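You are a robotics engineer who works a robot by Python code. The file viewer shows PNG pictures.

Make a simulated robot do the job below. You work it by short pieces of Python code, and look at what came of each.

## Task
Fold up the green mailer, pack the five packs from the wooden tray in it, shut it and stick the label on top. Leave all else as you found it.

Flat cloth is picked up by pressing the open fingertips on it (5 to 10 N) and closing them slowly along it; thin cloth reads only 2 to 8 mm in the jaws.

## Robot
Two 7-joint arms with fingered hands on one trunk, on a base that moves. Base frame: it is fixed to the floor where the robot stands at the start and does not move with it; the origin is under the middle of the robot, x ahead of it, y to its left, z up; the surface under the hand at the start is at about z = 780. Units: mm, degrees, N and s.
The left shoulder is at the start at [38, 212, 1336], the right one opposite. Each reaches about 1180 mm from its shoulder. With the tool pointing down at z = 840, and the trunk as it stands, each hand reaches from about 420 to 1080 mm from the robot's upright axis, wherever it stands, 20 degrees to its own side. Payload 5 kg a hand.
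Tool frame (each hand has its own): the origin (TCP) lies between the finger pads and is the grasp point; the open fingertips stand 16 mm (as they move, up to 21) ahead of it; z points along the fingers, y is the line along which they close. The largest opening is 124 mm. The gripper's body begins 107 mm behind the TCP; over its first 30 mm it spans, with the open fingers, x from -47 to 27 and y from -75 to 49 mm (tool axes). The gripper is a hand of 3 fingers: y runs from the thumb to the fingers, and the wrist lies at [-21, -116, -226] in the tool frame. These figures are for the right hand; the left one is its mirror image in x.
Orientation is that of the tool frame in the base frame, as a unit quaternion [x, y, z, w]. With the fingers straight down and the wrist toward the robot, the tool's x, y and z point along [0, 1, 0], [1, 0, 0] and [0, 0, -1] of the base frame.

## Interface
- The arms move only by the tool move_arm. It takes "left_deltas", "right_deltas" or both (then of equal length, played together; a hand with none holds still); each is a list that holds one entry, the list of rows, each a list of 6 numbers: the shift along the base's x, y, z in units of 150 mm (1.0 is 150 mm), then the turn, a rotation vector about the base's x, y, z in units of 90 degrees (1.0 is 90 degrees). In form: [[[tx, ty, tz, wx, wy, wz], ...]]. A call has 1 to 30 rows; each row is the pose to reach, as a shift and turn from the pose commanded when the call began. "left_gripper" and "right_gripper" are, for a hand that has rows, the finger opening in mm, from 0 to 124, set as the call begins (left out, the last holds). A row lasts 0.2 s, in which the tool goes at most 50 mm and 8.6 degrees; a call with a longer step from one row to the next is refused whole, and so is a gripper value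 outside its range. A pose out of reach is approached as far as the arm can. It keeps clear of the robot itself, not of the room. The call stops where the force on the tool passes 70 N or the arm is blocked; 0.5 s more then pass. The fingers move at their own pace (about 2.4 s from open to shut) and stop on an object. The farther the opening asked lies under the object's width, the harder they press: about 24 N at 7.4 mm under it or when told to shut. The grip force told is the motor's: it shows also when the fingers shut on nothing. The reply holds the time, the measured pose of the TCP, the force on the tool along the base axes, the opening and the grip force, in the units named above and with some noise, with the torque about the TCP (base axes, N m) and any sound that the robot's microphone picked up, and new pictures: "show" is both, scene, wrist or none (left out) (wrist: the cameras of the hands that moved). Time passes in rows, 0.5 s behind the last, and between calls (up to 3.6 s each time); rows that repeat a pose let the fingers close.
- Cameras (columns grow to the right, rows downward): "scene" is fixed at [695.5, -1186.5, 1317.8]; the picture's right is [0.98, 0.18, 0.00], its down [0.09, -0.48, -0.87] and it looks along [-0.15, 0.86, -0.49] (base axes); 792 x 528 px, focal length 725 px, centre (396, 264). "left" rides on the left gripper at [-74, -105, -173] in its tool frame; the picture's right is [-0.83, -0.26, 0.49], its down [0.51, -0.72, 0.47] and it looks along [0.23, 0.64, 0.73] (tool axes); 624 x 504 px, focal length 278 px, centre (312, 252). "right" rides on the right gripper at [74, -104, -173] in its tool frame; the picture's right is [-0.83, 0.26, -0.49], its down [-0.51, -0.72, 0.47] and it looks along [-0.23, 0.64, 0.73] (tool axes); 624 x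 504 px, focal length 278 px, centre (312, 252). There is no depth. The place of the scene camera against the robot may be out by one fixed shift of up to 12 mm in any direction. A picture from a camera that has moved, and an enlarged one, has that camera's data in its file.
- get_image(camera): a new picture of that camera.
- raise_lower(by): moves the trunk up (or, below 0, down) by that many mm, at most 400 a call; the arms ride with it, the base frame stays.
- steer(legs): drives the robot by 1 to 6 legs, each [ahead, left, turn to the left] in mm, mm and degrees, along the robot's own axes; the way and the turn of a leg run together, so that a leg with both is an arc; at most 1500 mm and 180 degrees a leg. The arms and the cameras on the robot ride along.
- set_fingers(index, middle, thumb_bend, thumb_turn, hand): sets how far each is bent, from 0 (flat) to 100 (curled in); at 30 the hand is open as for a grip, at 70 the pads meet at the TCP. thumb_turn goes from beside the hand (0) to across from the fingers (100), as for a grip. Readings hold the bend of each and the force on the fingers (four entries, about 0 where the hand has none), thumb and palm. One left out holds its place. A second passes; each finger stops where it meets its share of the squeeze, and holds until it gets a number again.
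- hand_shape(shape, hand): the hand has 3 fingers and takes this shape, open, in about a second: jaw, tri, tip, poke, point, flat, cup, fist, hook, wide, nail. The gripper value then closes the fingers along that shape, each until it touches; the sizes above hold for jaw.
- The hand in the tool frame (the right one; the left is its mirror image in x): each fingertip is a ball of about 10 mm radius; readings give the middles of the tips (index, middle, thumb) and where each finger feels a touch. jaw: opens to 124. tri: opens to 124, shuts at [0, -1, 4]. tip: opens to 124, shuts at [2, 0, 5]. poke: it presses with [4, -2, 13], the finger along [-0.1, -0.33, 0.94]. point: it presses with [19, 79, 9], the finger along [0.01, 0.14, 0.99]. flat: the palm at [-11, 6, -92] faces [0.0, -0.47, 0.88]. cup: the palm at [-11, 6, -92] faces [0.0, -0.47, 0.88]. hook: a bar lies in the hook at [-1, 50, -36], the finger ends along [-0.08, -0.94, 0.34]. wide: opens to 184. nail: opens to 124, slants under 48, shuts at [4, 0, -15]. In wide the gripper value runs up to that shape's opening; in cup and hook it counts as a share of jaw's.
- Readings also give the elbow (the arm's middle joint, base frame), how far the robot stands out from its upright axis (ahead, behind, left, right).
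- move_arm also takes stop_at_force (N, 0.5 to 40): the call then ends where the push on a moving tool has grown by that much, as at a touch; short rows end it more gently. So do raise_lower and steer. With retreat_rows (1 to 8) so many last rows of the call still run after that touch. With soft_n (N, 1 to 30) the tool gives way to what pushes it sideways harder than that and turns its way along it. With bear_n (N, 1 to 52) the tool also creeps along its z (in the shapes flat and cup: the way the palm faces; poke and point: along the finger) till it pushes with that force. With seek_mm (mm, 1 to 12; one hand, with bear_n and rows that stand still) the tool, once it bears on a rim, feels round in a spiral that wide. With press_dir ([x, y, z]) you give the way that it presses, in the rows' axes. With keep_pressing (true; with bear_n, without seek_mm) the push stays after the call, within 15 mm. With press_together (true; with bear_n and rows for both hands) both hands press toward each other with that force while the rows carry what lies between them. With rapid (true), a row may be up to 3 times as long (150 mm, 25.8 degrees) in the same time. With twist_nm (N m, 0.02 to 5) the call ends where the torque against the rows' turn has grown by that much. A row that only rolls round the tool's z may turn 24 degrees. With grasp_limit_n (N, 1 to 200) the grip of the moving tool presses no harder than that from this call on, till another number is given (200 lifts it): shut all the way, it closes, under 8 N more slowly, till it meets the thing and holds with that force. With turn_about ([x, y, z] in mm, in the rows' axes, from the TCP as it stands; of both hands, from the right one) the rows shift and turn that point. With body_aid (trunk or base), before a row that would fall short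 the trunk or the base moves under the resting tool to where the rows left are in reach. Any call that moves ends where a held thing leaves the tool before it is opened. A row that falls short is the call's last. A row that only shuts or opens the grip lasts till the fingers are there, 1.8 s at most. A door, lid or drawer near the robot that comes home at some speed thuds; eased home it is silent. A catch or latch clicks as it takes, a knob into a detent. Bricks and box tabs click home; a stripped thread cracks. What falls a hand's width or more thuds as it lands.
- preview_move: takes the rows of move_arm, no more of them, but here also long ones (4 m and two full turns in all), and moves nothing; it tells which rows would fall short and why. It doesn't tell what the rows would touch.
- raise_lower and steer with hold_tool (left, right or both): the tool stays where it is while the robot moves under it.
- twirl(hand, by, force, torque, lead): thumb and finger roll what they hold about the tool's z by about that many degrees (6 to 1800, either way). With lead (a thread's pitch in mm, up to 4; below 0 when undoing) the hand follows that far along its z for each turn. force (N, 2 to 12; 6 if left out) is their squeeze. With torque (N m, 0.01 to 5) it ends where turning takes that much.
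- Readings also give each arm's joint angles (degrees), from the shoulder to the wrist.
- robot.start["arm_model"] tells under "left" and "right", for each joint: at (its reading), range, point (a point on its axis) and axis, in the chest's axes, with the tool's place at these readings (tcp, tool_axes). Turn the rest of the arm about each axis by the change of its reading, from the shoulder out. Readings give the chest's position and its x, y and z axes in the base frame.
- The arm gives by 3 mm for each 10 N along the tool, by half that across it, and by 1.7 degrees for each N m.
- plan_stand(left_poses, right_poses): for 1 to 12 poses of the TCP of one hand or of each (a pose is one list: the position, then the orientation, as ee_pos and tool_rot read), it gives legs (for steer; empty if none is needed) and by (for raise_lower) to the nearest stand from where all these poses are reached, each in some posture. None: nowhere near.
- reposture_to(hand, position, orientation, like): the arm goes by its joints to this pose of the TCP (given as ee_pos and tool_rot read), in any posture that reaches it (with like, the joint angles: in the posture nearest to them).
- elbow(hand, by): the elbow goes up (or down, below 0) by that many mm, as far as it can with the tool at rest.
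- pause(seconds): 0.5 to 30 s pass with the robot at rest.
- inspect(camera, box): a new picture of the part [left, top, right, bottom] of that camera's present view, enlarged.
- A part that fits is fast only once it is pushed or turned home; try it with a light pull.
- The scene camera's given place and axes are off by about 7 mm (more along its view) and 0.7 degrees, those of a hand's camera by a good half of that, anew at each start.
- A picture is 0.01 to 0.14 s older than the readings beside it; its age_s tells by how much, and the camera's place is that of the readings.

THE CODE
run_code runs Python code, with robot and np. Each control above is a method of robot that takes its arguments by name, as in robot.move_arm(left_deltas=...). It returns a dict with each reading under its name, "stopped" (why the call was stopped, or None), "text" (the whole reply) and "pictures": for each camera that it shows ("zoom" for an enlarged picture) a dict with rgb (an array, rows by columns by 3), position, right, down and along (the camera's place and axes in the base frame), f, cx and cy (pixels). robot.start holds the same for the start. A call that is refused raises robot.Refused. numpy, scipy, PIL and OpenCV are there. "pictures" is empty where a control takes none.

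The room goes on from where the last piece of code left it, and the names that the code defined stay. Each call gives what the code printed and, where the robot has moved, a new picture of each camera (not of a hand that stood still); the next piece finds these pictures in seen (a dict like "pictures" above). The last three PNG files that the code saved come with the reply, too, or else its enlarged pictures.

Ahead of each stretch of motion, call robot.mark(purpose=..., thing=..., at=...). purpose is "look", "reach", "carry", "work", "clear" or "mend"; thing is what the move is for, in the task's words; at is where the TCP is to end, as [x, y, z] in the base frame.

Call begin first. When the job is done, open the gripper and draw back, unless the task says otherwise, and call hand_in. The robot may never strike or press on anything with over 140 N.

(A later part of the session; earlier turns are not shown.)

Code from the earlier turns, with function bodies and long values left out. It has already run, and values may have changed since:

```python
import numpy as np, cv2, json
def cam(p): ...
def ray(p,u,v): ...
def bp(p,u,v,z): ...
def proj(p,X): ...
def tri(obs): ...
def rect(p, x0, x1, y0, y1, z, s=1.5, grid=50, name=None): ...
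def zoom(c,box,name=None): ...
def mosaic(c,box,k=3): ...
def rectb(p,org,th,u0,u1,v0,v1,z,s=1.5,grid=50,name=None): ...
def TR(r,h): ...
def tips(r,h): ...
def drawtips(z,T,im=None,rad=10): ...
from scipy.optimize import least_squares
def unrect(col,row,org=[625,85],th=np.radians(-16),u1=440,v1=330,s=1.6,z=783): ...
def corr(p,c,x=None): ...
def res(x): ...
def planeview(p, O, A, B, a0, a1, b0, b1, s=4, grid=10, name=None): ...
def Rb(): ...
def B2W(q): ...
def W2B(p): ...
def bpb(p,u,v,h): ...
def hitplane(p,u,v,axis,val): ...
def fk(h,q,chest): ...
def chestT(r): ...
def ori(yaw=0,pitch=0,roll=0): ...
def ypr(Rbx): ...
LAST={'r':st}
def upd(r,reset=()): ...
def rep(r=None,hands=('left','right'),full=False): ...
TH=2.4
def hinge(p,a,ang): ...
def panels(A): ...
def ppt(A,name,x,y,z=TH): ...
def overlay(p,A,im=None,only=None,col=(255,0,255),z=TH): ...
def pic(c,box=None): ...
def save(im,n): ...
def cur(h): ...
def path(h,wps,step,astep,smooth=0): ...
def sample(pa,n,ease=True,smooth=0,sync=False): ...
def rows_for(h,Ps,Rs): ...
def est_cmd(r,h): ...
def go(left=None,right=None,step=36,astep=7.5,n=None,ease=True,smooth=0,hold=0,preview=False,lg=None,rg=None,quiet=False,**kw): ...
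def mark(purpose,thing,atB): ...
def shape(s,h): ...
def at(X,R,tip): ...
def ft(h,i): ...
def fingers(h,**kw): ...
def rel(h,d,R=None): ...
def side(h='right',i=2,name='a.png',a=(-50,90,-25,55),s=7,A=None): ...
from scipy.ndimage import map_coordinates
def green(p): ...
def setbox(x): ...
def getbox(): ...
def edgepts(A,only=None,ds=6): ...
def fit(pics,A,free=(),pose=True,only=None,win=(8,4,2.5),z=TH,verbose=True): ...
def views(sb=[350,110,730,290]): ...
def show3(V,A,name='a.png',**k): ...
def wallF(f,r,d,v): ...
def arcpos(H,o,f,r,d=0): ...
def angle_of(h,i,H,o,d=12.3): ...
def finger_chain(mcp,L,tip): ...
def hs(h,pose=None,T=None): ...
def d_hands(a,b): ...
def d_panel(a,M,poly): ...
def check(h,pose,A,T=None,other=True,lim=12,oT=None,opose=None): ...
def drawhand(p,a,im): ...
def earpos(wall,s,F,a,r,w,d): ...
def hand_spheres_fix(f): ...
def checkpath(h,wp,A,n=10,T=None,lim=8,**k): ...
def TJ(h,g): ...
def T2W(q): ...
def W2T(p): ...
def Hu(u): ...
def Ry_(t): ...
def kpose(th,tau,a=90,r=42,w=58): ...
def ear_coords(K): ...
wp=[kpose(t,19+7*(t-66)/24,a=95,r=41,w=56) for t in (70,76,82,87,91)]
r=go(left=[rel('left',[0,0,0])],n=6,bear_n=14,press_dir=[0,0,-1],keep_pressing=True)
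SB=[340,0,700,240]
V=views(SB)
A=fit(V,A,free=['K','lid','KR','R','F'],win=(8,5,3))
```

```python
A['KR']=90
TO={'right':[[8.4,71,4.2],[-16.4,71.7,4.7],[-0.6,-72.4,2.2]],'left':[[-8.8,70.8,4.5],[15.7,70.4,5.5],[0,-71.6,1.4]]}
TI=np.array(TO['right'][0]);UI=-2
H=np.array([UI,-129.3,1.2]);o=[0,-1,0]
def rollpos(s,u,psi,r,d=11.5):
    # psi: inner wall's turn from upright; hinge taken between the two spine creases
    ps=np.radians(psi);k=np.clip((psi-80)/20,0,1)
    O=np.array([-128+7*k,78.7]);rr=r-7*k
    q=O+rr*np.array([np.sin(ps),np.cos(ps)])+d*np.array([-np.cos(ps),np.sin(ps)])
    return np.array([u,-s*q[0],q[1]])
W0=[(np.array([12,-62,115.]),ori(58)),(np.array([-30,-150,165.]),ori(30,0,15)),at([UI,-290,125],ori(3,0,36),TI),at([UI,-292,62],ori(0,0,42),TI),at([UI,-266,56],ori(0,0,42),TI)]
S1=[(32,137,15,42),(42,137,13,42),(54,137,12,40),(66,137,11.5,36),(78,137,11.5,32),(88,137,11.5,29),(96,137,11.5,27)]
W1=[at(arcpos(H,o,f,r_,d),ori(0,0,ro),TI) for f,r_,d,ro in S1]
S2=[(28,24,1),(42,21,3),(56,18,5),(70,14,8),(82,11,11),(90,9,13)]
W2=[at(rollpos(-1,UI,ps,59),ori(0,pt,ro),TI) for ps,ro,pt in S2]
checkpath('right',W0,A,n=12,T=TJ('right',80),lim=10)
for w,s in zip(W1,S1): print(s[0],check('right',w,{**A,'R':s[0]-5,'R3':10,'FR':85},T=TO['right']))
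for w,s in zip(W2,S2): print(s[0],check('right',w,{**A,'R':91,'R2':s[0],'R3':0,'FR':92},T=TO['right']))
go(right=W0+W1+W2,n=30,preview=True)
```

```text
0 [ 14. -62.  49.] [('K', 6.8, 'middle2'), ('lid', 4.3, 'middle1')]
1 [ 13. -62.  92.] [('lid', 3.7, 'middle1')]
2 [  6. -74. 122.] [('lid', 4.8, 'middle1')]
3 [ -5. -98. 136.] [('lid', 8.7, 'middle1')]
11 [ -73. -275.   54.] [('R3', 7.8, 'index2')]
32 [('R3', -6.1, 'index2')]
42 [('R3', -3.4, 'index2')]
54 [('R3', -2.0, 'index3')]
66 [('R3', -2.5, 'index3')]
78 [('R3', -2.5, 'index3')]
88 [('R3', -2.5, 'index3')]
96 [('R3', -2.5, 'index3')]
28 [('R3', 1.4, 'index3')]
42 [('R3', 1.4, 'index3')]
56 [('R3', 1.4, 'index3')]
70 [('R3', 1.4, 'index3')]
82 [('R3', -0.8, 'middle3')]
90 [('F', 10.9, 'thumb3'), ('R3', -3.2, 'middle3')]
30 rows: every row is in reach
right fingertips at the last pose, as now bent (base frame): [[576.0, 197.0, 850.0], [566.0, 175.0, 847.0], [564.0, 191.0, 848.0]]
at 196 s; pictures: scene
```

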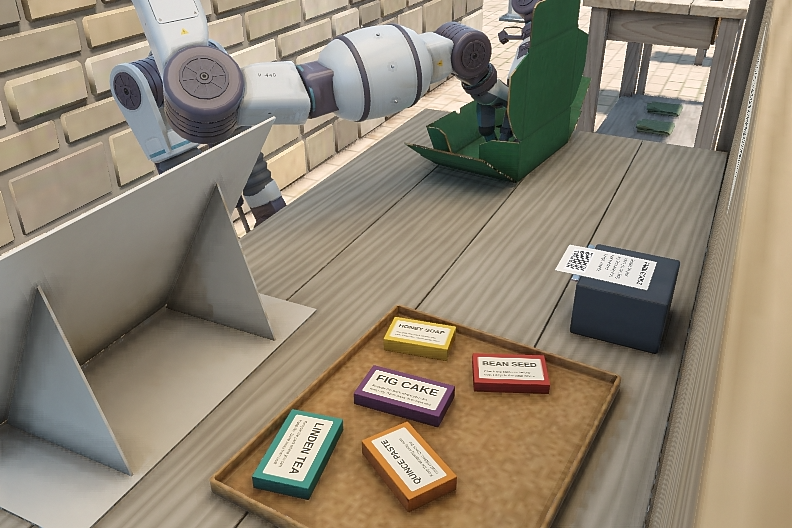

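```python
W0=[(np.array([6,-62,60.]),ori(60)),(np.array([-15,-70,125.]),ori(50)),(np.array([-50,-160,165.]),ori(25,0,15)),at([UI,-292,125],ori(3,0,36),TI),at([UI,-294,62],ori(0,0,42),TI),at([UI,-268,55],ori(0,0,42),TI)]
mark('reach','green mailer: right side wall',W0[-1][0])
r=go(right=W0[:2],n=5,smooth=.2,ease=False,quiet=True)
r=go(right=W0[2:],n=16,smooth=.4,rg=124)
rep(r,['left'])
mark('work','green mailer: raise the right side wall',W1[-1][0])
r=go(right=W1,n=14,smooth=.1)
rep(r,['left'])
V=views(SB);A=fit(V,{**A,'R':89,'R3':13,'FR':88},free=['R','R3','F'],win=(10,5,3));show3(V,A)
```

```text
!! off target right [ 0.7 -0.2 -7. ]
TEXT: ["right joints allow a turn about the tool's z of: [70.0, -200.0]"]
t 201.8 stopped: None []
right B [ -75.2 -277.3   51.4] ypr [-0.3 -0.1 42.3] F [-0.1  0.4  0.1] gap 118.2 ff [0.0, 0.0, 0.1, 0.1, 0.1, 0.1] bend [31.0, 30.0, 33.0, 97.0]
   tips [[-5.5, -268.3, 53.7], [-3.7, -285.2, 38.1], [-147.1, -275.6, 49.5]] elb [-535. -720.  202.] q [9.7, 43.8, -21.5, 121.9, 37.1, -40.4, 56.3]
TEXT: ["right joints allow a turn about the tool's z of: [130.0, -30.0]"]
t 201.8 stopped: None []
left B [ 24.9 119.2  41.2] ypr [-89.8   0.2  26.7] F [ 2.5  1.  13.2] gap 0.0 ff [20.3, 4.9, 0.1, 0.0, 25.9, 0.0] bend [70.0, 71.0, 70.0, 100.0]
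   tips [[18.9, 109.9, 31.9], [41.1, 112.9, 45.3], [24.2, 127.7, 38.5]] elb [-386.  445.  462.] q [87.9, 61.0, -103.7, 98.9, -66.8, 24.7, 89.1]
t 205.4 stopped: None []
right B [ -72.5 -135.4  137.5] ypr [-0.8 -0.  27.3] F [-0.3 -1.6 -0.2] gap 117.3 ff [1.9, 0.0, 0.1, 0.1, 0.0, 0.0] bend [29.0, 30.0, 33.0, 97.0]
   tips [[2.2, -128.0, 139.0], [-1.0, -147.2, 126.8], [-144.4, -133.5, 135.2]] elb [-417. -581.  134.] q [28.8, 26.5, -36.0, 130.0, 14.5, -79.3, 64.5]
TEXT: ["right joints allow a turn about the tool's z of: [40.0, -260.0]"]
t 205.4 stopped: None []
left B [ 26.1 117.5  40.9] ypr [-89.8   0.2  26.6] F [ 1.2  1.5 14.3] gap 0.0 ff [18.1, 4.9, 0.1, 0.0, 24.2, 0.0] bend [70.0, 71.0, 70.0, 100.0]
   tips [[21.5, 109.1, 33.8], [41.3, 109.2, 44.3], [26.9, 125.5, 37.3]] elb [-383.  443.  465.] q [87.8, 60.9, -103.6, 98.8, -66.6, 24.8, 89.1]
box [664.45 234.22 -22.54] {'R': np.float64(85.9), 'R3': np.float64(21.4), 'F': np.float64(60.6)} n [288, 152, 229] med 0.47
at 207 s; pictures: scene, right, a.png, b.png
```

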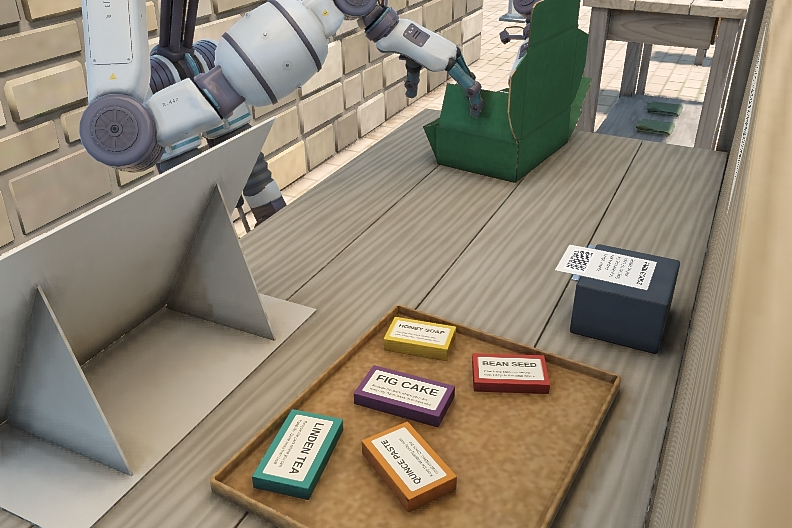

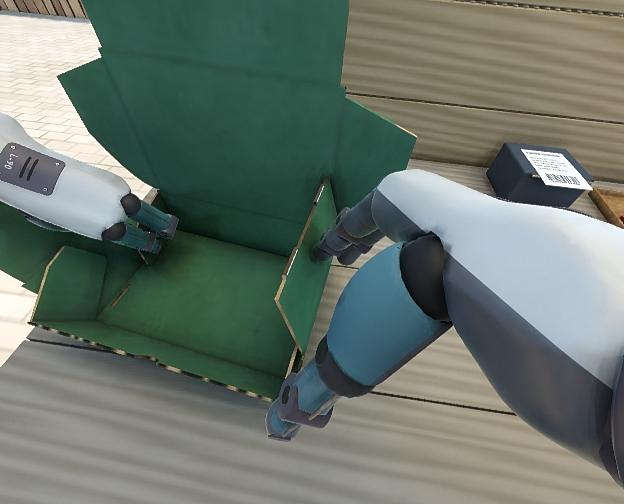

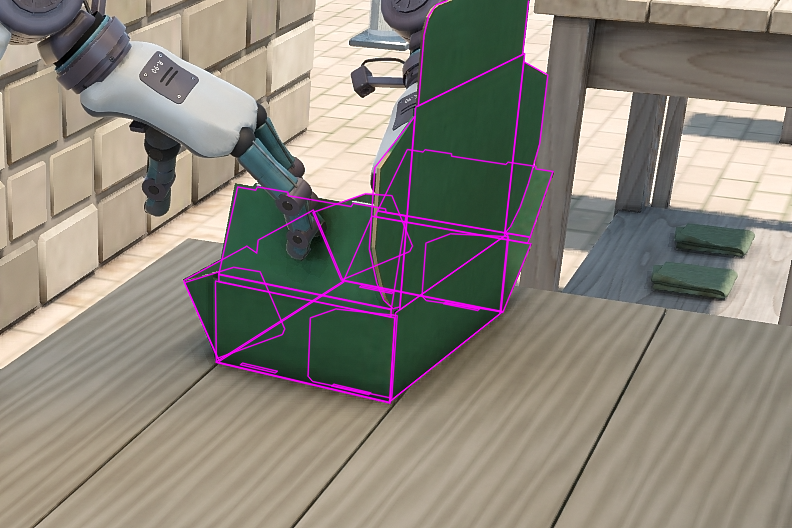

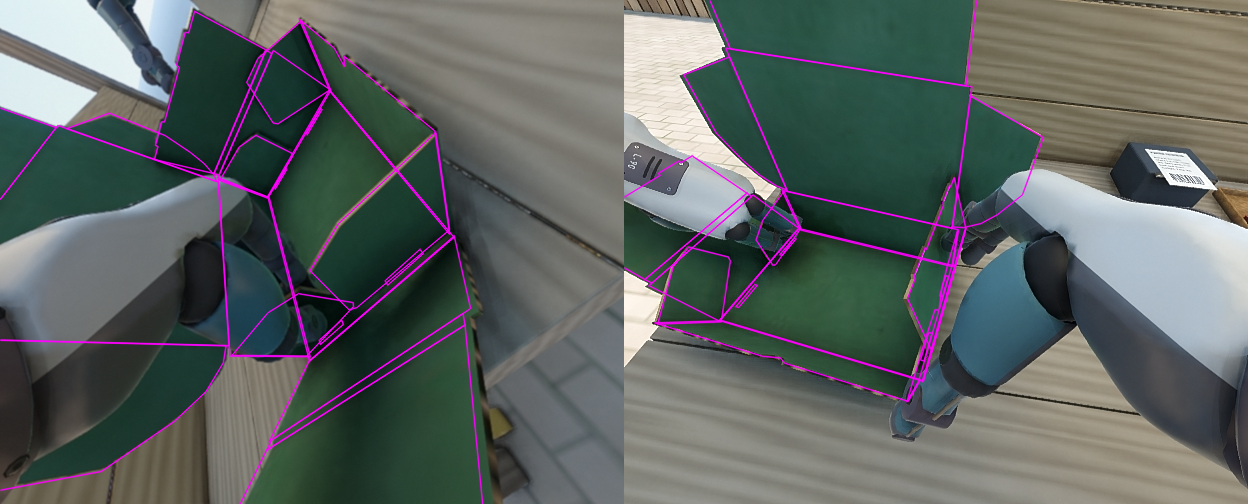

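```python
TR_=r['right_fingertips'];TI=np.array([8.4,71,4.2]);TTh=ft('right',2);print(TR_)
def thumb_of(ps,t=None): return np.round(ps[0]+ps[1]@(TTh if t is None else t),1)
PA=[(26,-6,0,6,24),(32,-16,0,14,19),(37,-21,0,22,15),(40,-21,0,28.5,12)]
PB=[(41,-5,0,28.5,12),(42,12,0,28.5,12),(43,26,0,28,12)]
PC=[(52,30,2,25,11),(64,35,5,20.5,8),(77,38,8,16,3),(90,39,10,11,-4)]
def mk(L): return [at(rollpos(-1,u,ps,59),ori(yw,pt,ro),TI) for ps,u,yw,pt,ro in L]
for L,Fs in((PA,[61]*4),(PB,[64,76,86]),(PC,[87,88,89,89])):
    for s,w,F in zip(L,mk(L),Fs): print(s[0],thumb_of(w),check('right',w,{**A,'R':90,'R2':s[0],'R3':0,'FR':92,'F':F},lim=9))
go(right=mk(PA+PB+PC),n=25,preview=True)
```

```text
[[8.2, 74.6, 2.5], [-14.5, 71.6, 4.6], [-0.3, -71.9, 2.4]]
26 [-147.9 -121.2  119.9] [('R3', 0.7, 'index3')]
32 [-154.4 -115.3   99.2] [('R3', 1.1, 'index3')]
37 [-153.3 -110.5   78.7] [('R3', 1.5, 'index3')]
40 [-146.6 -107.8   63.1] [('R3', 1.7, 'index3')]
41 [-130.6 -106.9   62.5] [('F', 1.8, 'thumb3'), ('R3', 1.8, 'index3')]
42 [-113.6 -106.    62. ] [('F', 0.9, 'thumb3'), ('R3', 1.8, 'index3')]
43 [-100.2 -105.1   62.6] [('F', 0.1, 'thumb3'), ('R3', 1.9, 'index3')]
52 [ -99.2 -102.    63.8] [('F', 0.2, 'thumb3'), ('R3', 2.1, 'index3')]
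64 [ -97.8 -100.5   65.4] [('F', -0.8, 'thumb3'), ('R3', 2.3, 'index3')]
77 [ -97.2 -101.    65.1] [('F', -0.9, 'thumb3'), ('R3', 2.5, 'index3')]
90 [ -98.1 -101.9   65.3] [('F', -0.9, 'thumb3'), ('R3', 1.6, 'middle3')]
25 rows: every row is in reach
right fingertips at the last pose, as now bent (base frame): [[665.0, 156.0, 869.0], [668.0, 132.0, 873.0], [534.0, 178.0, 847.0]]
at 210 s; pictures: scene
```

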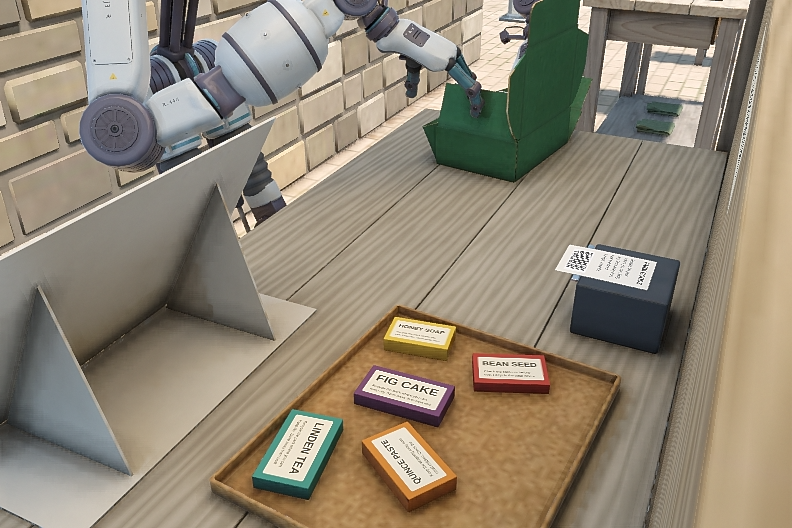

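```python
mark('work','green mailer: bring the front wall upright under the side wall',mk(PB)[-1][0])
r=go(right=mk(PA),n=8,smooth=.1)
r=go(right=mk(PB),n=8,ease=False,stop_at_force=8)
rep(r,['left'])
V=views(SB);A=fit(V,{**A,'R':90,'R2':20,'R3':22,'FR':90,'F':85,'FL':82},free=['R','R3','F','FL'],win=(10,5,3));show3(V,A)
```

```text
t 212.8 stopped: None []
right B [ -85.7 -108.7  100.7] ypr [-0.9 28.7 12.6] F [-0.7 -1.5  3.5] gap 116.6 ff [3.4, 0.1, 0.0, 0.0, 0.3, 0.0] bend [35.0, 30.0, 33.0, 97.0]
   tips [[-29.3, -100.0, 127.8], [-19.5, -122.9, 128.4], [-149.1, -106.9, 63.6]] elb [-480. -555.  106.] q [21.5, 23.2, -51.5, 127.4, -34.0, -69.6, 67.0]
TEXT: ["right joints allow a turn about the tool's z of: [60.0, -330.0]"]
t 215.5 stopped: None []
right B [ -39.  -106.7  101. ] ypr [-0.5 28.4 12.4] F [-2.  -2.5  1.7] gap 115.3 ff [3.3, 0.0, 0.1, 0.0, 2.1, 0.1] bend [35.0, 30.0, 34.0, 100.0]
   tips [[17.8, -98.2, 127.1], [27.5, -120.4, 128.3], [-102.6, -105.4, 64.3]] elb [-444. -549.  112.] q [25.6, 22.2, -49.6, 123.3, -29.4, -68.1, 65.9]
TEXT: ["right joints allow a turn about the tool's z of: [110.0, -120.0]"]
t 215.5 stopped: None []
left B [ 26.2 118.4  40.7] ypr [-89.6   0.2  26.7] F [ 1.6  2.2 13.7] gap 0.0 ff [18.4, 4.1, 0.0, 0.0, 24.6, 0.0] bend [70.0, 71.0, 71.0, 100.0]
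   tips [[21.7, 109.9, 33.6], [41.7, 111.4, 44.8], [26.3, 127.3, 37.1]] elb [-384.  442.  465.] q [87.9, 60.9, -103.7, 98.8, -66.8, 24.7, 89.3]
box [660.36 239.28 -23.7 ] {'R': np.float64(86.6), 'R3': np.float64(30.1), 'F': np.float64(90.3), 'FL': np.float64(83.6)} n [199, 208, 193] med 0.78
at 218 s; pictures: scene, right, a.png, b.png
```

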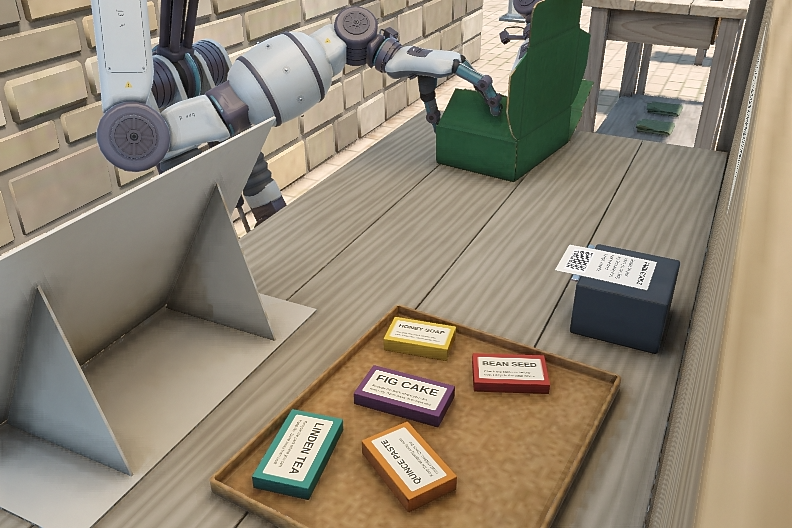

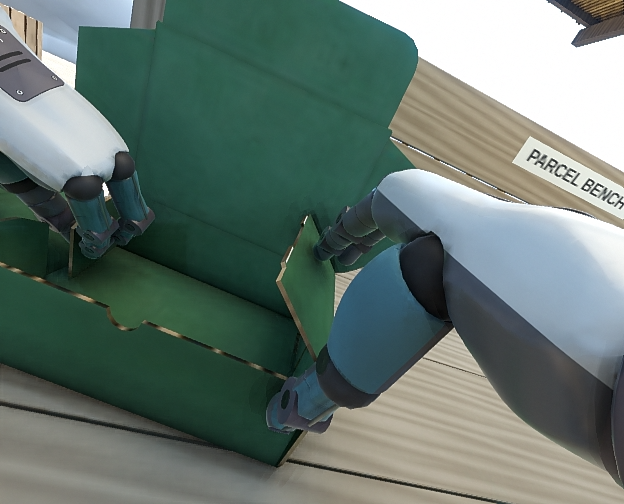

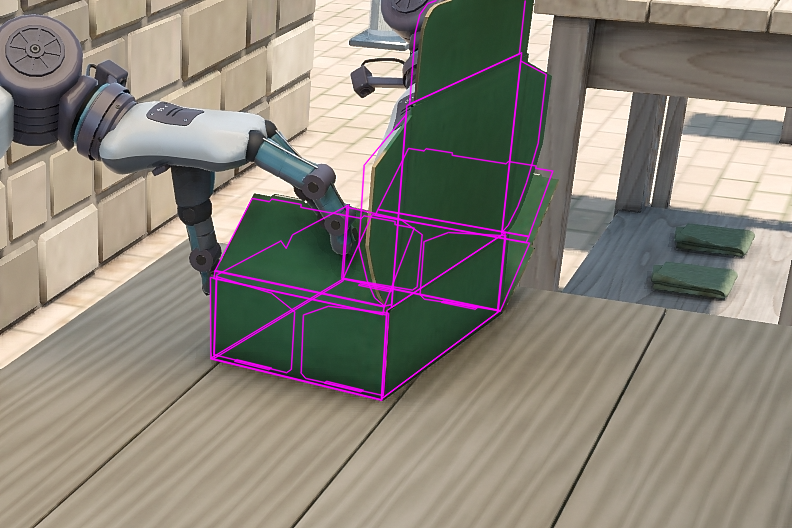

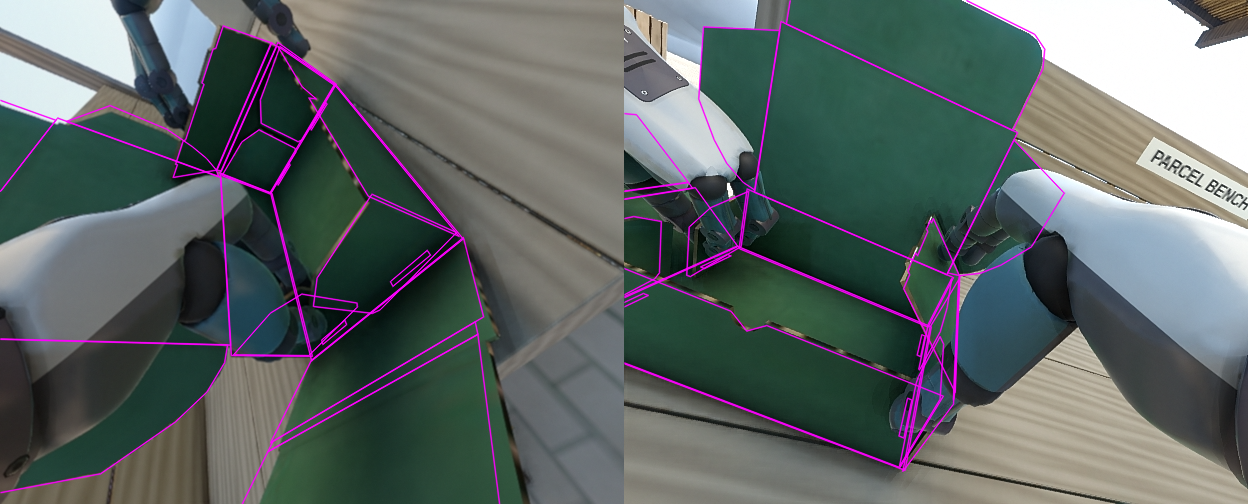

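```python
zl=pic('left',[200,10,408,220]);im=cv2.convertScaleAbs(zl['rgb'],alpha=2.6,beta=10);save(im,'a.png')
zs=pic('scene',[415,70,547,200]);save(overlay(zs,A),'b.png')
zr=pic('right',[200,190,400,480]);save(cv2.convertScaleAbs(zr['rgb'],alpha=1.8,beta=5),'c.png')
rep()
```

```text
t 215.5 stopped: None []
left B [ 29.6 115.9  40.7] ypr [-88.4   0.2  26.7] F [ 1.5  2.2 13.7] gap 0.0 ff [18.4, 4.1, 0.0, 0.0, 24.6, 0.0] bend [70.0, 71.0, 71.0, 100.0]
   tips [[25.2, 107.3, 33.6], [45.2, 109.2, 44.8], [29.5, 124.9, 37.1]] elb [-387.  431.  465.] q [87.9, 60.9, -103.7, 98.8, -66.8, 24.7, 89.3]
right B [ -31.1 -110.5  101. ] ypr [ 0.7 28.4 12.4] F [-2.  -2.5  1.7] gap 115.3 ff [3.3, 0.0, 0.1, 0.0, 2.1, 0.1] bend [35.0, 30.0, 34.0, 100.0]
   tips [[25.6, -100.8, 127.1], [35.7, -122.9, 128.3], [-94.7, -110.5, 64.3]] elb [-427. -560.  112.] q [25.6, 22.2, -49.6, 123.3, -29.4, -68.1, 65.9]
at 221 s; pictures: a.png, b.png, c.png
```

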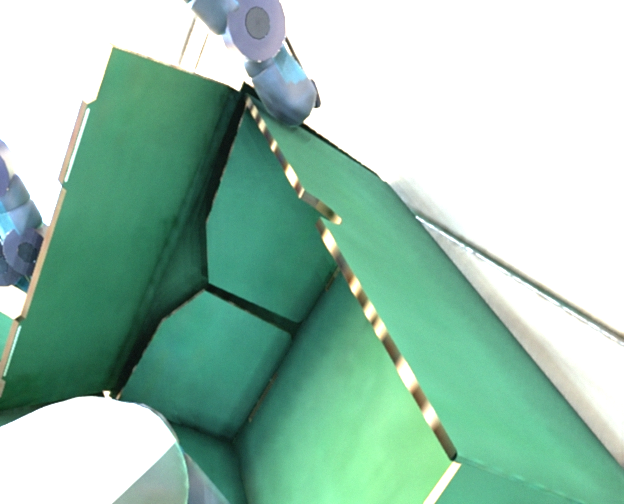

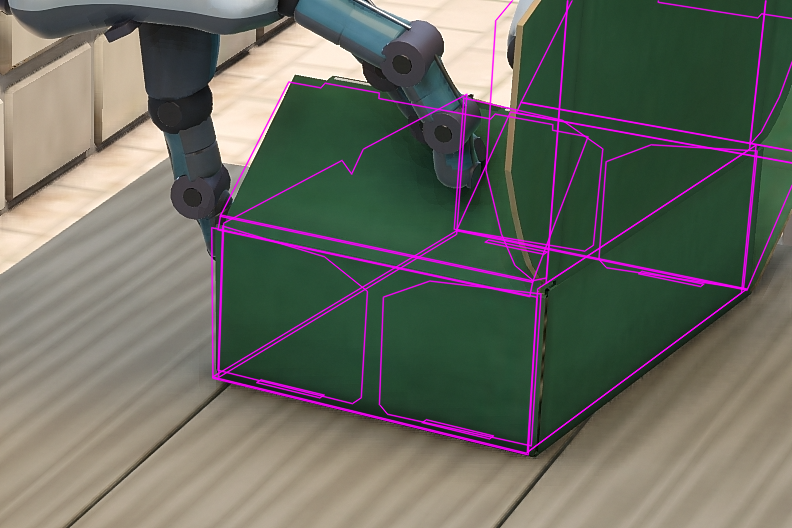

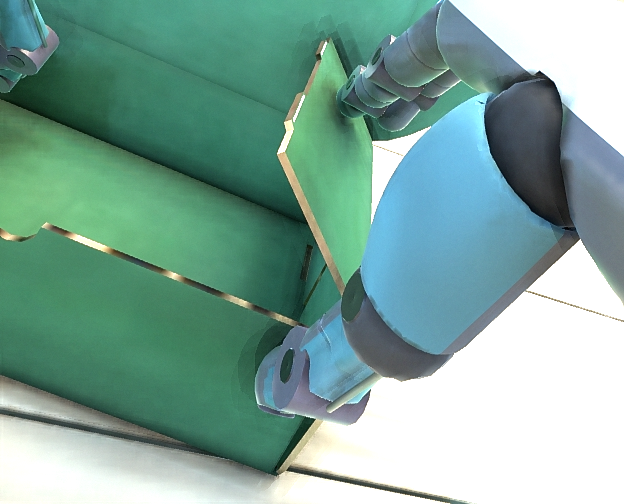

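```python
def facez(M,p):
    o=W2B(p['position']);return TH if (o-M[:3,3])@M[:3,2]>0 else 0.
def overlay(p,A,im=None,only=None,col=(255,0,255)):
    im=p['rgb'].copy() if im is None else im
    o,R,f,cx,cy=cam(p)
    for n,(M,poly) in panels(A).items():
        if only and n not in only: continue
        z=facez(M,p);Q=B2W(np.array([(M@np.array([x,y,z,1.]))[:3] for x,y in poly]))
        if (((Q-o)@R[2])<15).any(): continue
        cv2.polylines(im,[np.round((proj(p,Q)-.5)*16).astype(np.int32)],True,col,1,cv2.LINE_AA,4)
    return im
def fit(pics,A,free=(),pose=True,only=None,win=(8,4,2.5),verbose=True):
    A=dict(A);E=edgepts(A,only);G=[green(p) for p in pics]
    names=[e[0] for e in E];XY=np.array([e[1] for e in E]);TT_=np.array([e[2] for e in E]);NN=np.array([e[3] for e in E])
    pn=panels(A);ZZ=[np.array([facez(pn[n][0],p) for n in names]) for p in pics]
    def MS_(A): pn=panels(A);return np.array([pn[n][0] for n in names])
    def W(Ms,XY,z): return B2W(np.einsum('nij,nj->ni',Ms,np.c_[XY,z,np.ones(len(XY))])[:,:3])
    def apply(x):
        k=0
        if pose:setbox(x[:3]);k=3
        for f,v in zip(free,x[k:]):A[f]=float(v)
    x=np.r_[getbox() if pose else [],[A.get(f,0) for f in free]];x00=x.copy()
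    for w in win:
        apply(x);Ms=MS_(A);obs=[]
        for p,g,z in zip(pics,G,ZZ):
            X=W(Ms,XY,z);Xt=W(Ms,XY+TT_,z);Xn=W(Ms,XY+NN,z)
            o,R,f,cx,cy=cam(p);dep=(X-o)@R[2];uv=proj(p,X);t=proj(p,Xt)-uv;t/=np.linalg.norm(t,axis=1)[:,None]+1e-9
            n=np.c_[t[:,1],-t[:,0]];n*=np.sign(np.sum(n*(proj(p,Xn)-uv),1))[:,None]
            sc=f/np.maximum(dep,1);s=np.linspace(-w,w,61);Q=uv[:,None]+n[:,None]*(s[None]*sc[:,None])[...,None]
            val=map_coordinates(g,[Q[...,1]-.5,Q[...,0]-.5],order=1,cval=np.nan)
            ok=(dep>30)&~np.isnan(val).any(1);idx=[];tg=[]
            for i in np.where(ok)[0]:
                m=val[i]>0.11;k=np.where(m[:-1]&~m[1:])[0]
                if len(k)==1 and m[:k[0]].all() and k[0]>2 and val[i][:k[0]].max()>0.17: idx.append(i);tg.append(Q[i,k[0]]*.5+Q[i,k[0]+1]*.5)
            if idx: obs.append((p,np.array(idx),np.array(tg),n[idx],sc[idx],z))
        def res(x):
            apply(x);Ms=MS_(A)
            return np.concatenate([np.sum((proj(p,W(Ms[i],XY[i],z[i]))-tg)*n,1)/sc for p,i,tg,n,sc,z in obs]+[(x-x00)*0.05])
        so=least_squares(res,x,loss='cauchy',f_scale=w/5);x=so.x
    apply(x)
    if verbose: print('box',np.round(getbox(),2),{f:round(A[f],1) for f in free},'n',[len(o[1]) for o in obs],'med',np.round(np.median(abs(so.fun)),2))
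    return A
A=fit(V,A,free=['R','R3','F','K','lid','L','T'],win=(8,5,3,2));show3(V,A);rep()
```

```text
box [661.84 238.28 -23.95] {'R': 88.7, 'R3': 26.8, 'F': 90.6, 'K': 92.5, 'lid': -3.3, 'L': 36.0, 'T': -918.7} n [245, 147, 145] med 0.54
t 215.5 stopped: None []
left B [ 27.3 116.3  40.7] ypr [-88.1   0.2  26.7] F [ 1.5  2.2 13.7] gap 0.0 ff [18.4, 4.1, 0.0, 0.0, 24.6, 0.0] bend [70.0, 71.0, 71.0, 100.0]
   tips [[23.0, 107.7, 33.6], [42.9, 109.7, 44.8], [27.2, 125.3, 37.1]] elb [-391.  430.  465.] q [87.9, 60.9, -103.7, 98.8, -66.8, 24.7, 89.3]
right B [ -32.4 -110.3  101. ] ypr [ 0.9 28.4 12.4] F [-2.  -2.5  1.7] gap 115.3 ff [3.3, 0.0, 0.1, 0.0, 2.1, 0.1] bend [35.0, 30.0, 34.0, 100.0]
   tips [[24.3, -100.4, 127.1], [34.5, -122.4, 128.3], [-96.0, -110.6, 64.3]] elb [-426. -562.  112.] q [25.6, 22.2, -49.6, 123.3, -29.4, -68.1, 65.9]
at 221 s; pictures: a.png, b.png
```

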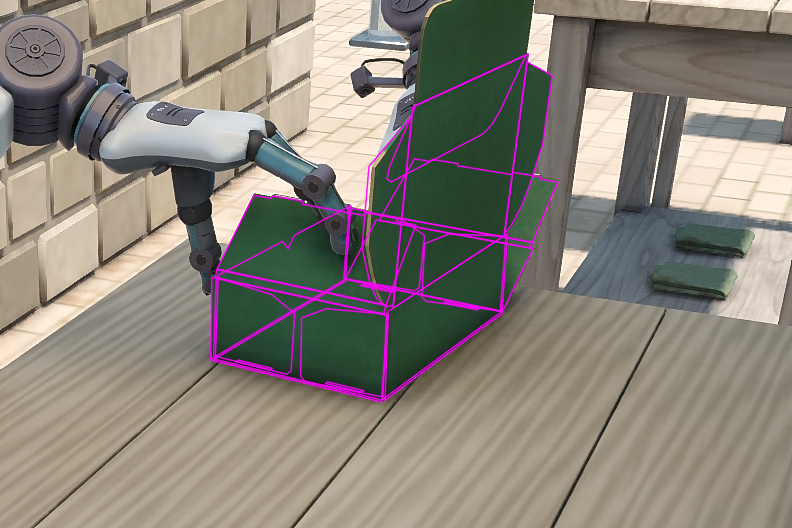

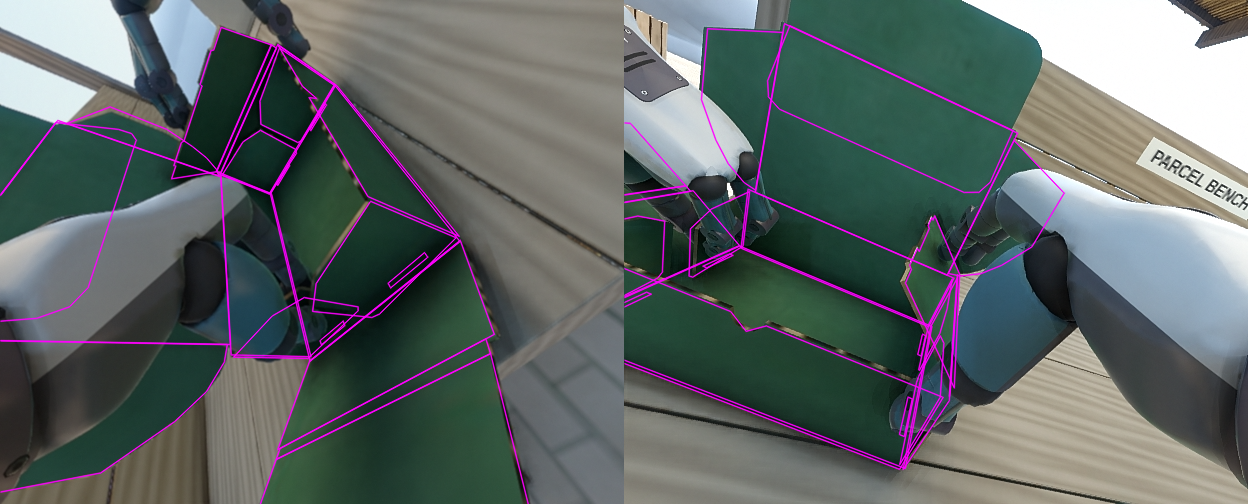

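```python
A['T']=0
_ls=least_squares
def least_squares(f,x,**k):
    if k.get('loss')=='cauchy' and 'bounds' not in k: k['bounds']=(np.array(x)-20,np.array(x)+20)
    return _ls(f,x,**k)
TI=ft('right',0);TTh=ft('right',2);print(TI,TTh)
def two_point(Xt,Xi,roll,ti,tt,y0=0):
    def f(x):
        R=ori(x[0],x[1],roll);q=np.array(Xt)+R@(ti-tt);return q[1:]-np.array(Xi)[1:]
    s=_ls(f,[y0,20]);return at(Xt,ori(s.x[0],s.x[1],roll),tt)
wp=[two_point([-97,-109+k*2,64],rollpos(-1,0,ps,58),ro,TI,TTh) for k,(ps,ro) in enumerate(((54,11),(66,8),(78,3),(88,-3),(97,-9)))]
for w in wp: print(np.round(w[0]),ypr(w[1]),thumb_of(w,TI))
mark('work','green mailer: roll the right inner wall over the ears',wp[-1][0])
r=go(right=wp,n=12,ease=False,stop_at_force=10)
rep(r,['left'])
V=views(SB);A=fit(V,{**A,'R':90,'R2':60,'R3':35},free=['R','R2','R3','F'],win=(10,5,3));show3(V,A)
zl=pic('left',[200,10,408,220]);save(cv2.convertScaleAbs(zl['rgb'],alpha=2.6,beta=10),'c.png')
```

```text
[ 7.9 62.4  5.8] [  0.3 -73.4   2.2]
[ -32. -103.   98.] [ 6.1 26.2 11. ] [ 24.2 -87.8 122.1]
[-31. -97.  94.] [ 8.8 22.1  8. ] [ 27.  -79.7 112.8]
[-29. -93.  88.] [10.5 17.6  3. ] [ 29.8 -73.7 102. ]
[-27. -90.  83.] [11.  13.6 -3. ] [ 32.1 -70.4  92.1]
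[-26. -87.  79.] [10.8 10.4 -9. ] [ 33.8 -69.   83.8]
t 224.5 stopped: None []
right B [-27.6 -88.7  78.4] ypr [10.6 10.8 -9. ] F [0.9 0.6 3. ] gap 115.7 ff [2.7, 0.0, 0.0, 0.0, 1.2, 0.0] bend [35.0, 30.0, 33.0, 97.0]
   tips [[34.0, -70.0, 84.4], [44.7, -90.4, 89.6], [-98.0, -102.3, 63.0]] elb [-339. -488.  126.] q [38.5, 15.1, -54.4, 115.9, -15.3, -92.0, 46.9]
TEXT: ["right joints allow a turn about the tool's z of: [90.0, -270.0]"]
t 224.5 stopped: None []
left B [ 27.5 116.5  40.9] ypr [-88.1   0.2  26.7] F [ 0.4  1.9 13.7] gap 0.0 ff [18.6, 5.2, 0.0, 0.0, 25.4, 0.0] bend [70.0, 71.0, 70.0, 100.0]
   tips [[23.2, 108.0, 33.8], [43.2, 108.6, 44.4], [28.7, 124.7, 37.4]] elb [-391.  430.  465.] q [88.0, 60.9, -103.7, 98.8, -66.8, 24.7, 89.3]
box [663.09 237.71 -23.4 ] {'R': 87.8, 'R2': 63.9, 'R3': 35.0, 'F': 87.7} n [313, 184, 96] med 0.63
at 229 s; pictures: scene, right, a.png, b.png, c.png
```

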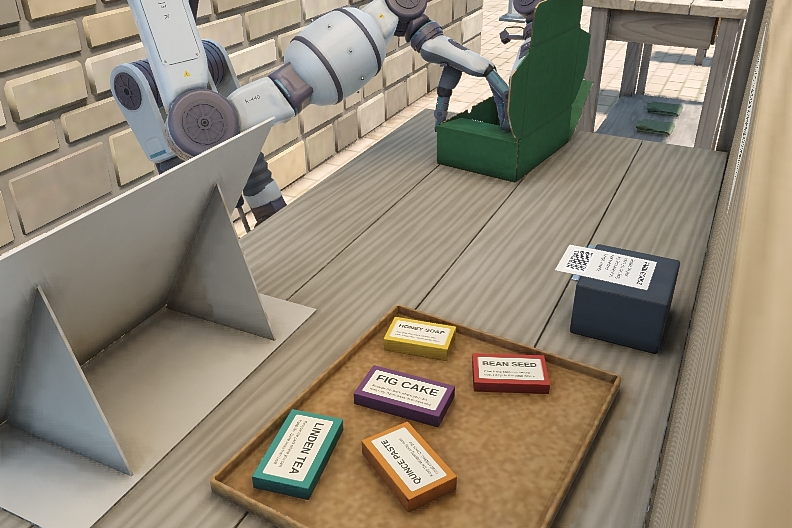

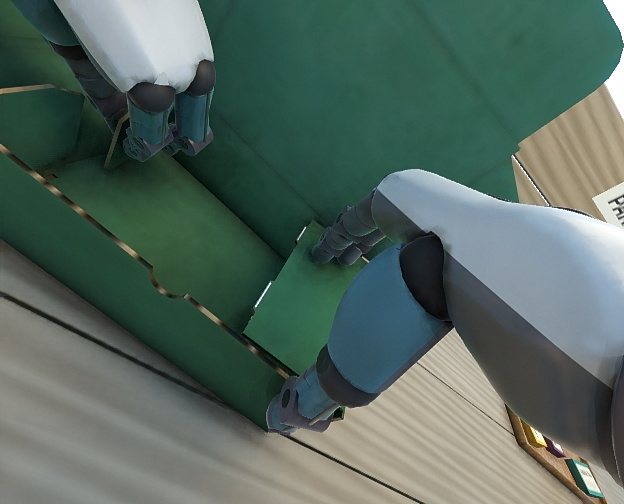

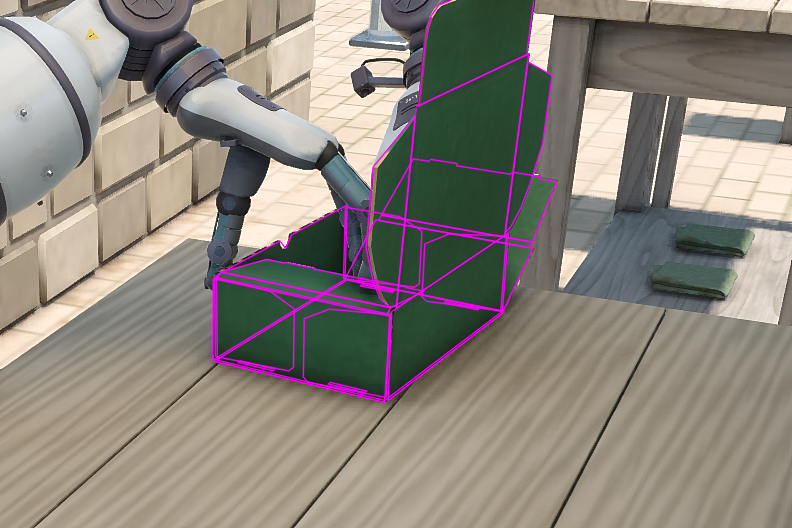

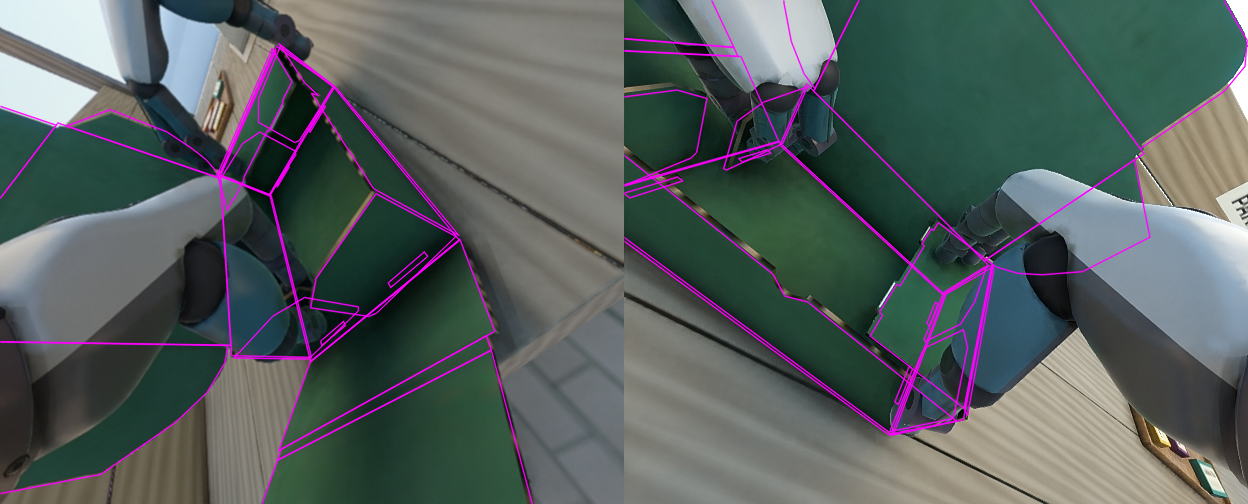

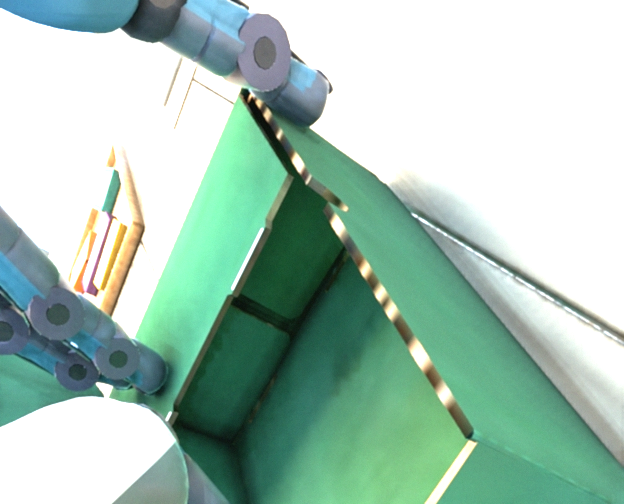

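```python
TI=ft('right',0)
wp=[at([31,-70.5,84],ori(11,4,-9),TI),at([28,-70.5,84],ori(18,-6,-8),TI),at([20,-71,84],ori(38,-8,-7),TI),at([10,-71,83.5],ori(58,-3,-6),TI),at([0,-71,83],ori(76,5,-5),TI),at([-7,-71,83],ori(89,12,-4),TI)]
for w in wp: print(np.round(w[0]),thumb_of(w),check('right',w,{**A,'F':86},lim=10))
pv=go(right=wp,n=15,preview=True)
if 'every row' in pv['text']:
    r=go(right=wp,n=16,smooth=.05)
    rep(r,['left'])
    V=views(SB);A=fit(V,A,free=['R','R2','F'],win=(10,5,3));show3(V,A)
    zl=pic('left',[200,10,408,220]);save(cv2.convertScaleAbs(zl['rgb'],alpha=2.6,beta=10),'c.png')
```

```text
[-31. -90.  86.] [-102.5 -103.7   78.3] [('F', 1.2, 'thumb3'), ('R3', -2.7, 'index3')]
[-30. -97.  97.] [ -99.4 -119.4  102.1] [('R3', -2.7, 'index3')]
[ -25. -115.   99.] [ -82.4 -160.1  106.7] [('R3', -2.8, 'index3')]
[ -17. -129.   93.] [ -56.4 -191.1   94.2] [('R3', -3.3, 'index3')]
[  -8. -135.   83.] [ -26.1 -205.9   74.4] [('R3', -3.8, 'index3')]
[  -1. -135.   75.] [  -2.  -206.2   57.6] [('R3', -3.8, 'index3')]
15 rows: every row is in reach
right fingertips at the last pose, as now bent (base frame): [[629.0, 178.0, 865.0], [651.0, 173.0, 868.0], [579.0, 54.0, 840.0]]
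t 234.7 stopped: None []
right B [  -1.7 -134.2   76. ] ypr [89.1 12.1 -4. ] F [-0.2  0.2  1.3] gap 117.7 ff [0.1, 0.8, 0.1, 0.1, 0.0, 0.0] bend [31.0, 30.0, 16.0, 97.0]
   tips [[-8.6, -63.8, 86.4], [15.1, -64.1, 87.2], [-2.7, -204.9, 58.9]] elb [-296. -618.  204.] q [45.8, 32.0, -43.1, 103.2, 72.6, -61.7, -43.7]
TEXT: ["right joints allow a turn about the tool's z of: [170.0, -170.0]"]
t 234.7 stopped: None []
left B [ 27.3 116.2  40.9] ypr [-88.7   0.2  26.7] F [ 1.   2.1 14.4] gap 0.0 ff [18.2, 4.2, 0.0, 0.1, 24.4, 0.0] bend [70.0, 71.0, 70.0, 100.0]
   tips [[22.9, 107.7, 33.8], [42.9, 108.2, 44.4], [28.5, 124.5, 37.3]] elb [-388.  434.  465.] q [87.7, 60.8, -103.6, 98.7, -66.6, 24.7, 89.1]
box [663.6  240.02 -23.37] {'R': 85.5, 'R2': 63.5, 'F': 84.2} n [306, 139, 168] med 0.73
at 238 s; pictures: scene, right, a.png, b.png, c.png
```

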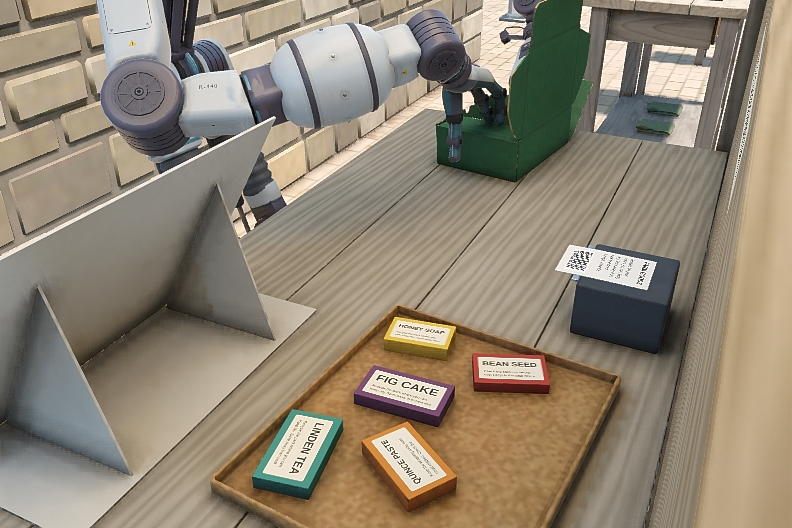

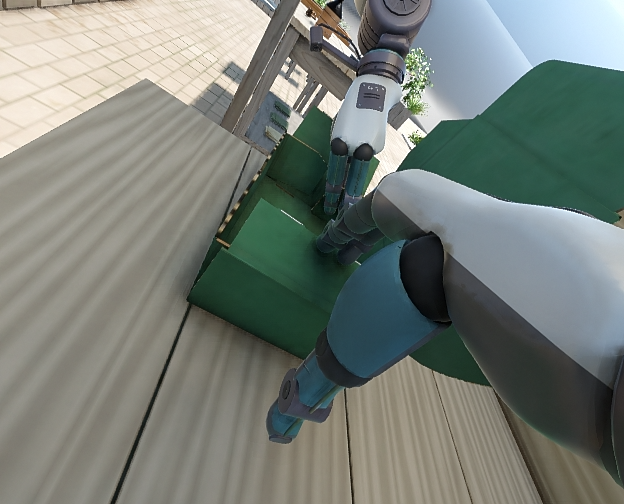

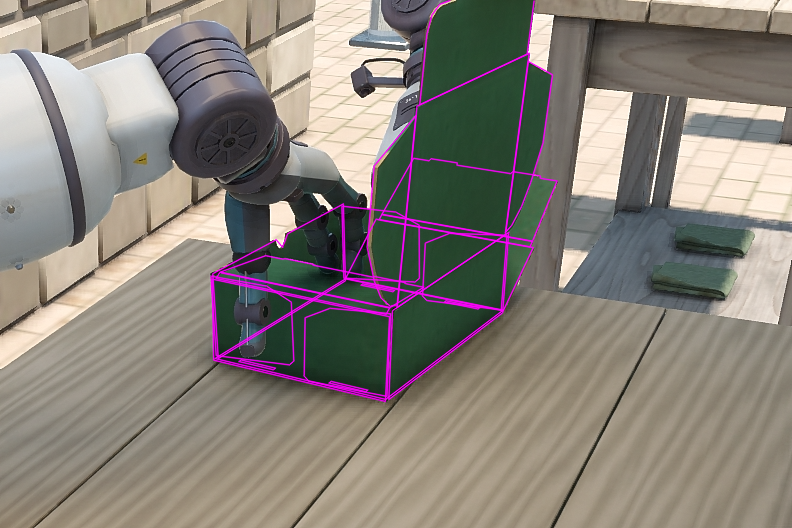

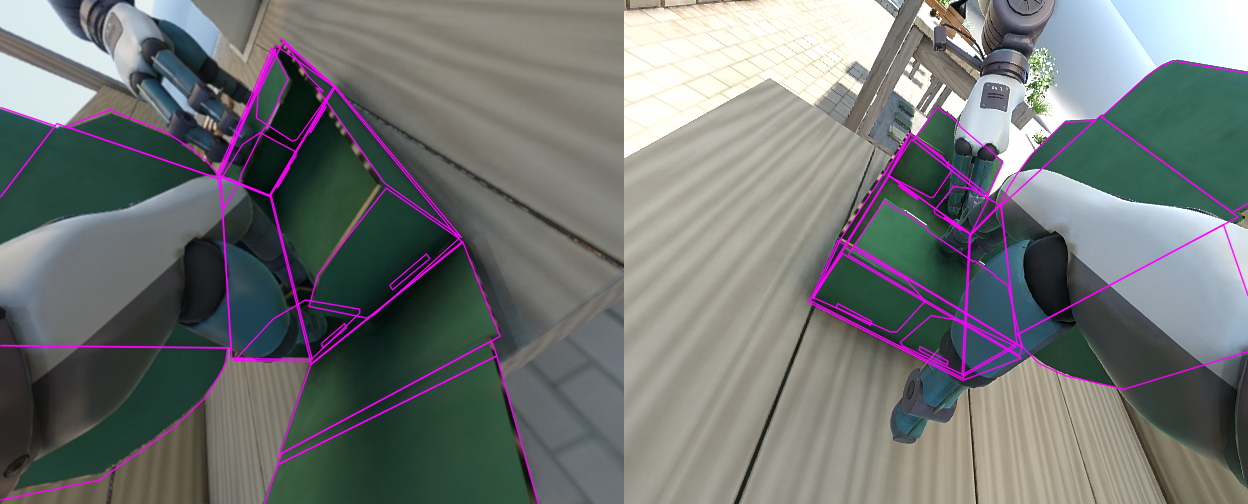

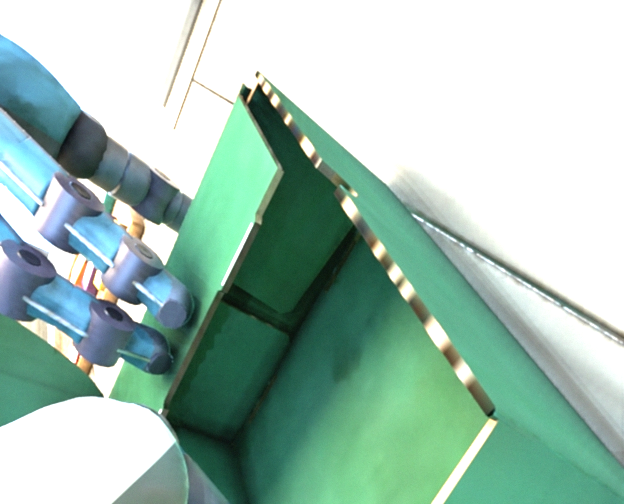

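```python
import inspect as _i
print(A)
print(getbox())
```

```text
{'F': 84.15429894246903, 'FL': np.float64(83.63036012138743), 'FR': 90, 'KR': 90, 'K': 92.48079411074241, 'lid': -3.251068272583939, 'T': 0, 'R': 85.479268179677, 'L': 36.02989023561199, 'WR': 0, 'R3': 34.96050974609796, 'L3': np.float64(0.802426293162939), 'KL': 95, 'R2': 63.521955314554056}
[663.59662867 240.02475422 -23.3743183 ]
at 238 s; pictures: none, as the robot has not moved
```

```python
rep()
V=views(SB)
save(V[0]['rgb'] if isinstance(V[0],dict) else V[0],'a.png')
save(np.hstack([V[1]['rgb'],V[2]['rgb']]),'b.png')
```

```text
t 234.7 stopped: None []
left B [ 27.8 113.9  40.9] ypr [-88.7   0.2  26.7] F [ 1.   2.1 14.4] gap 0.0 ff [18.2, 4.2, 0.0, 0.1, 24.4, 0.0] bend [70.0, 71.0, 70.0, 100.0]
   tips [[23.4, 105.3, 33.8], [43.4, 105.8, 44.4], [29.0, 122.2, 37.3]] elb [-387.  432.  465.] q [87.7, 60.8, -103.6, 98.7, -66.6, 24.7, 89.1]
right B [  -1.3 -136.6   76. ] ypr [89.1 12.1 -4. ] F [-0.2  0.2  1.3] gap 117.7 ff [0.1, 0.8, 0.1, 0.1, 0.0, 0.0] bend [31.0, 30.0, 16.0, 97.0]
   tips [[-8.2, -66.2, 86.4], [15.5, -66.4, 87.2], [-2.4, -207.2, 58.9]] elb [-296. -620.  204.] q [45.8, 32.0, -43.1, 103.2, 72.6, -61.7, -43.7]
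at 238 s; pictures: a.png, b.png
```

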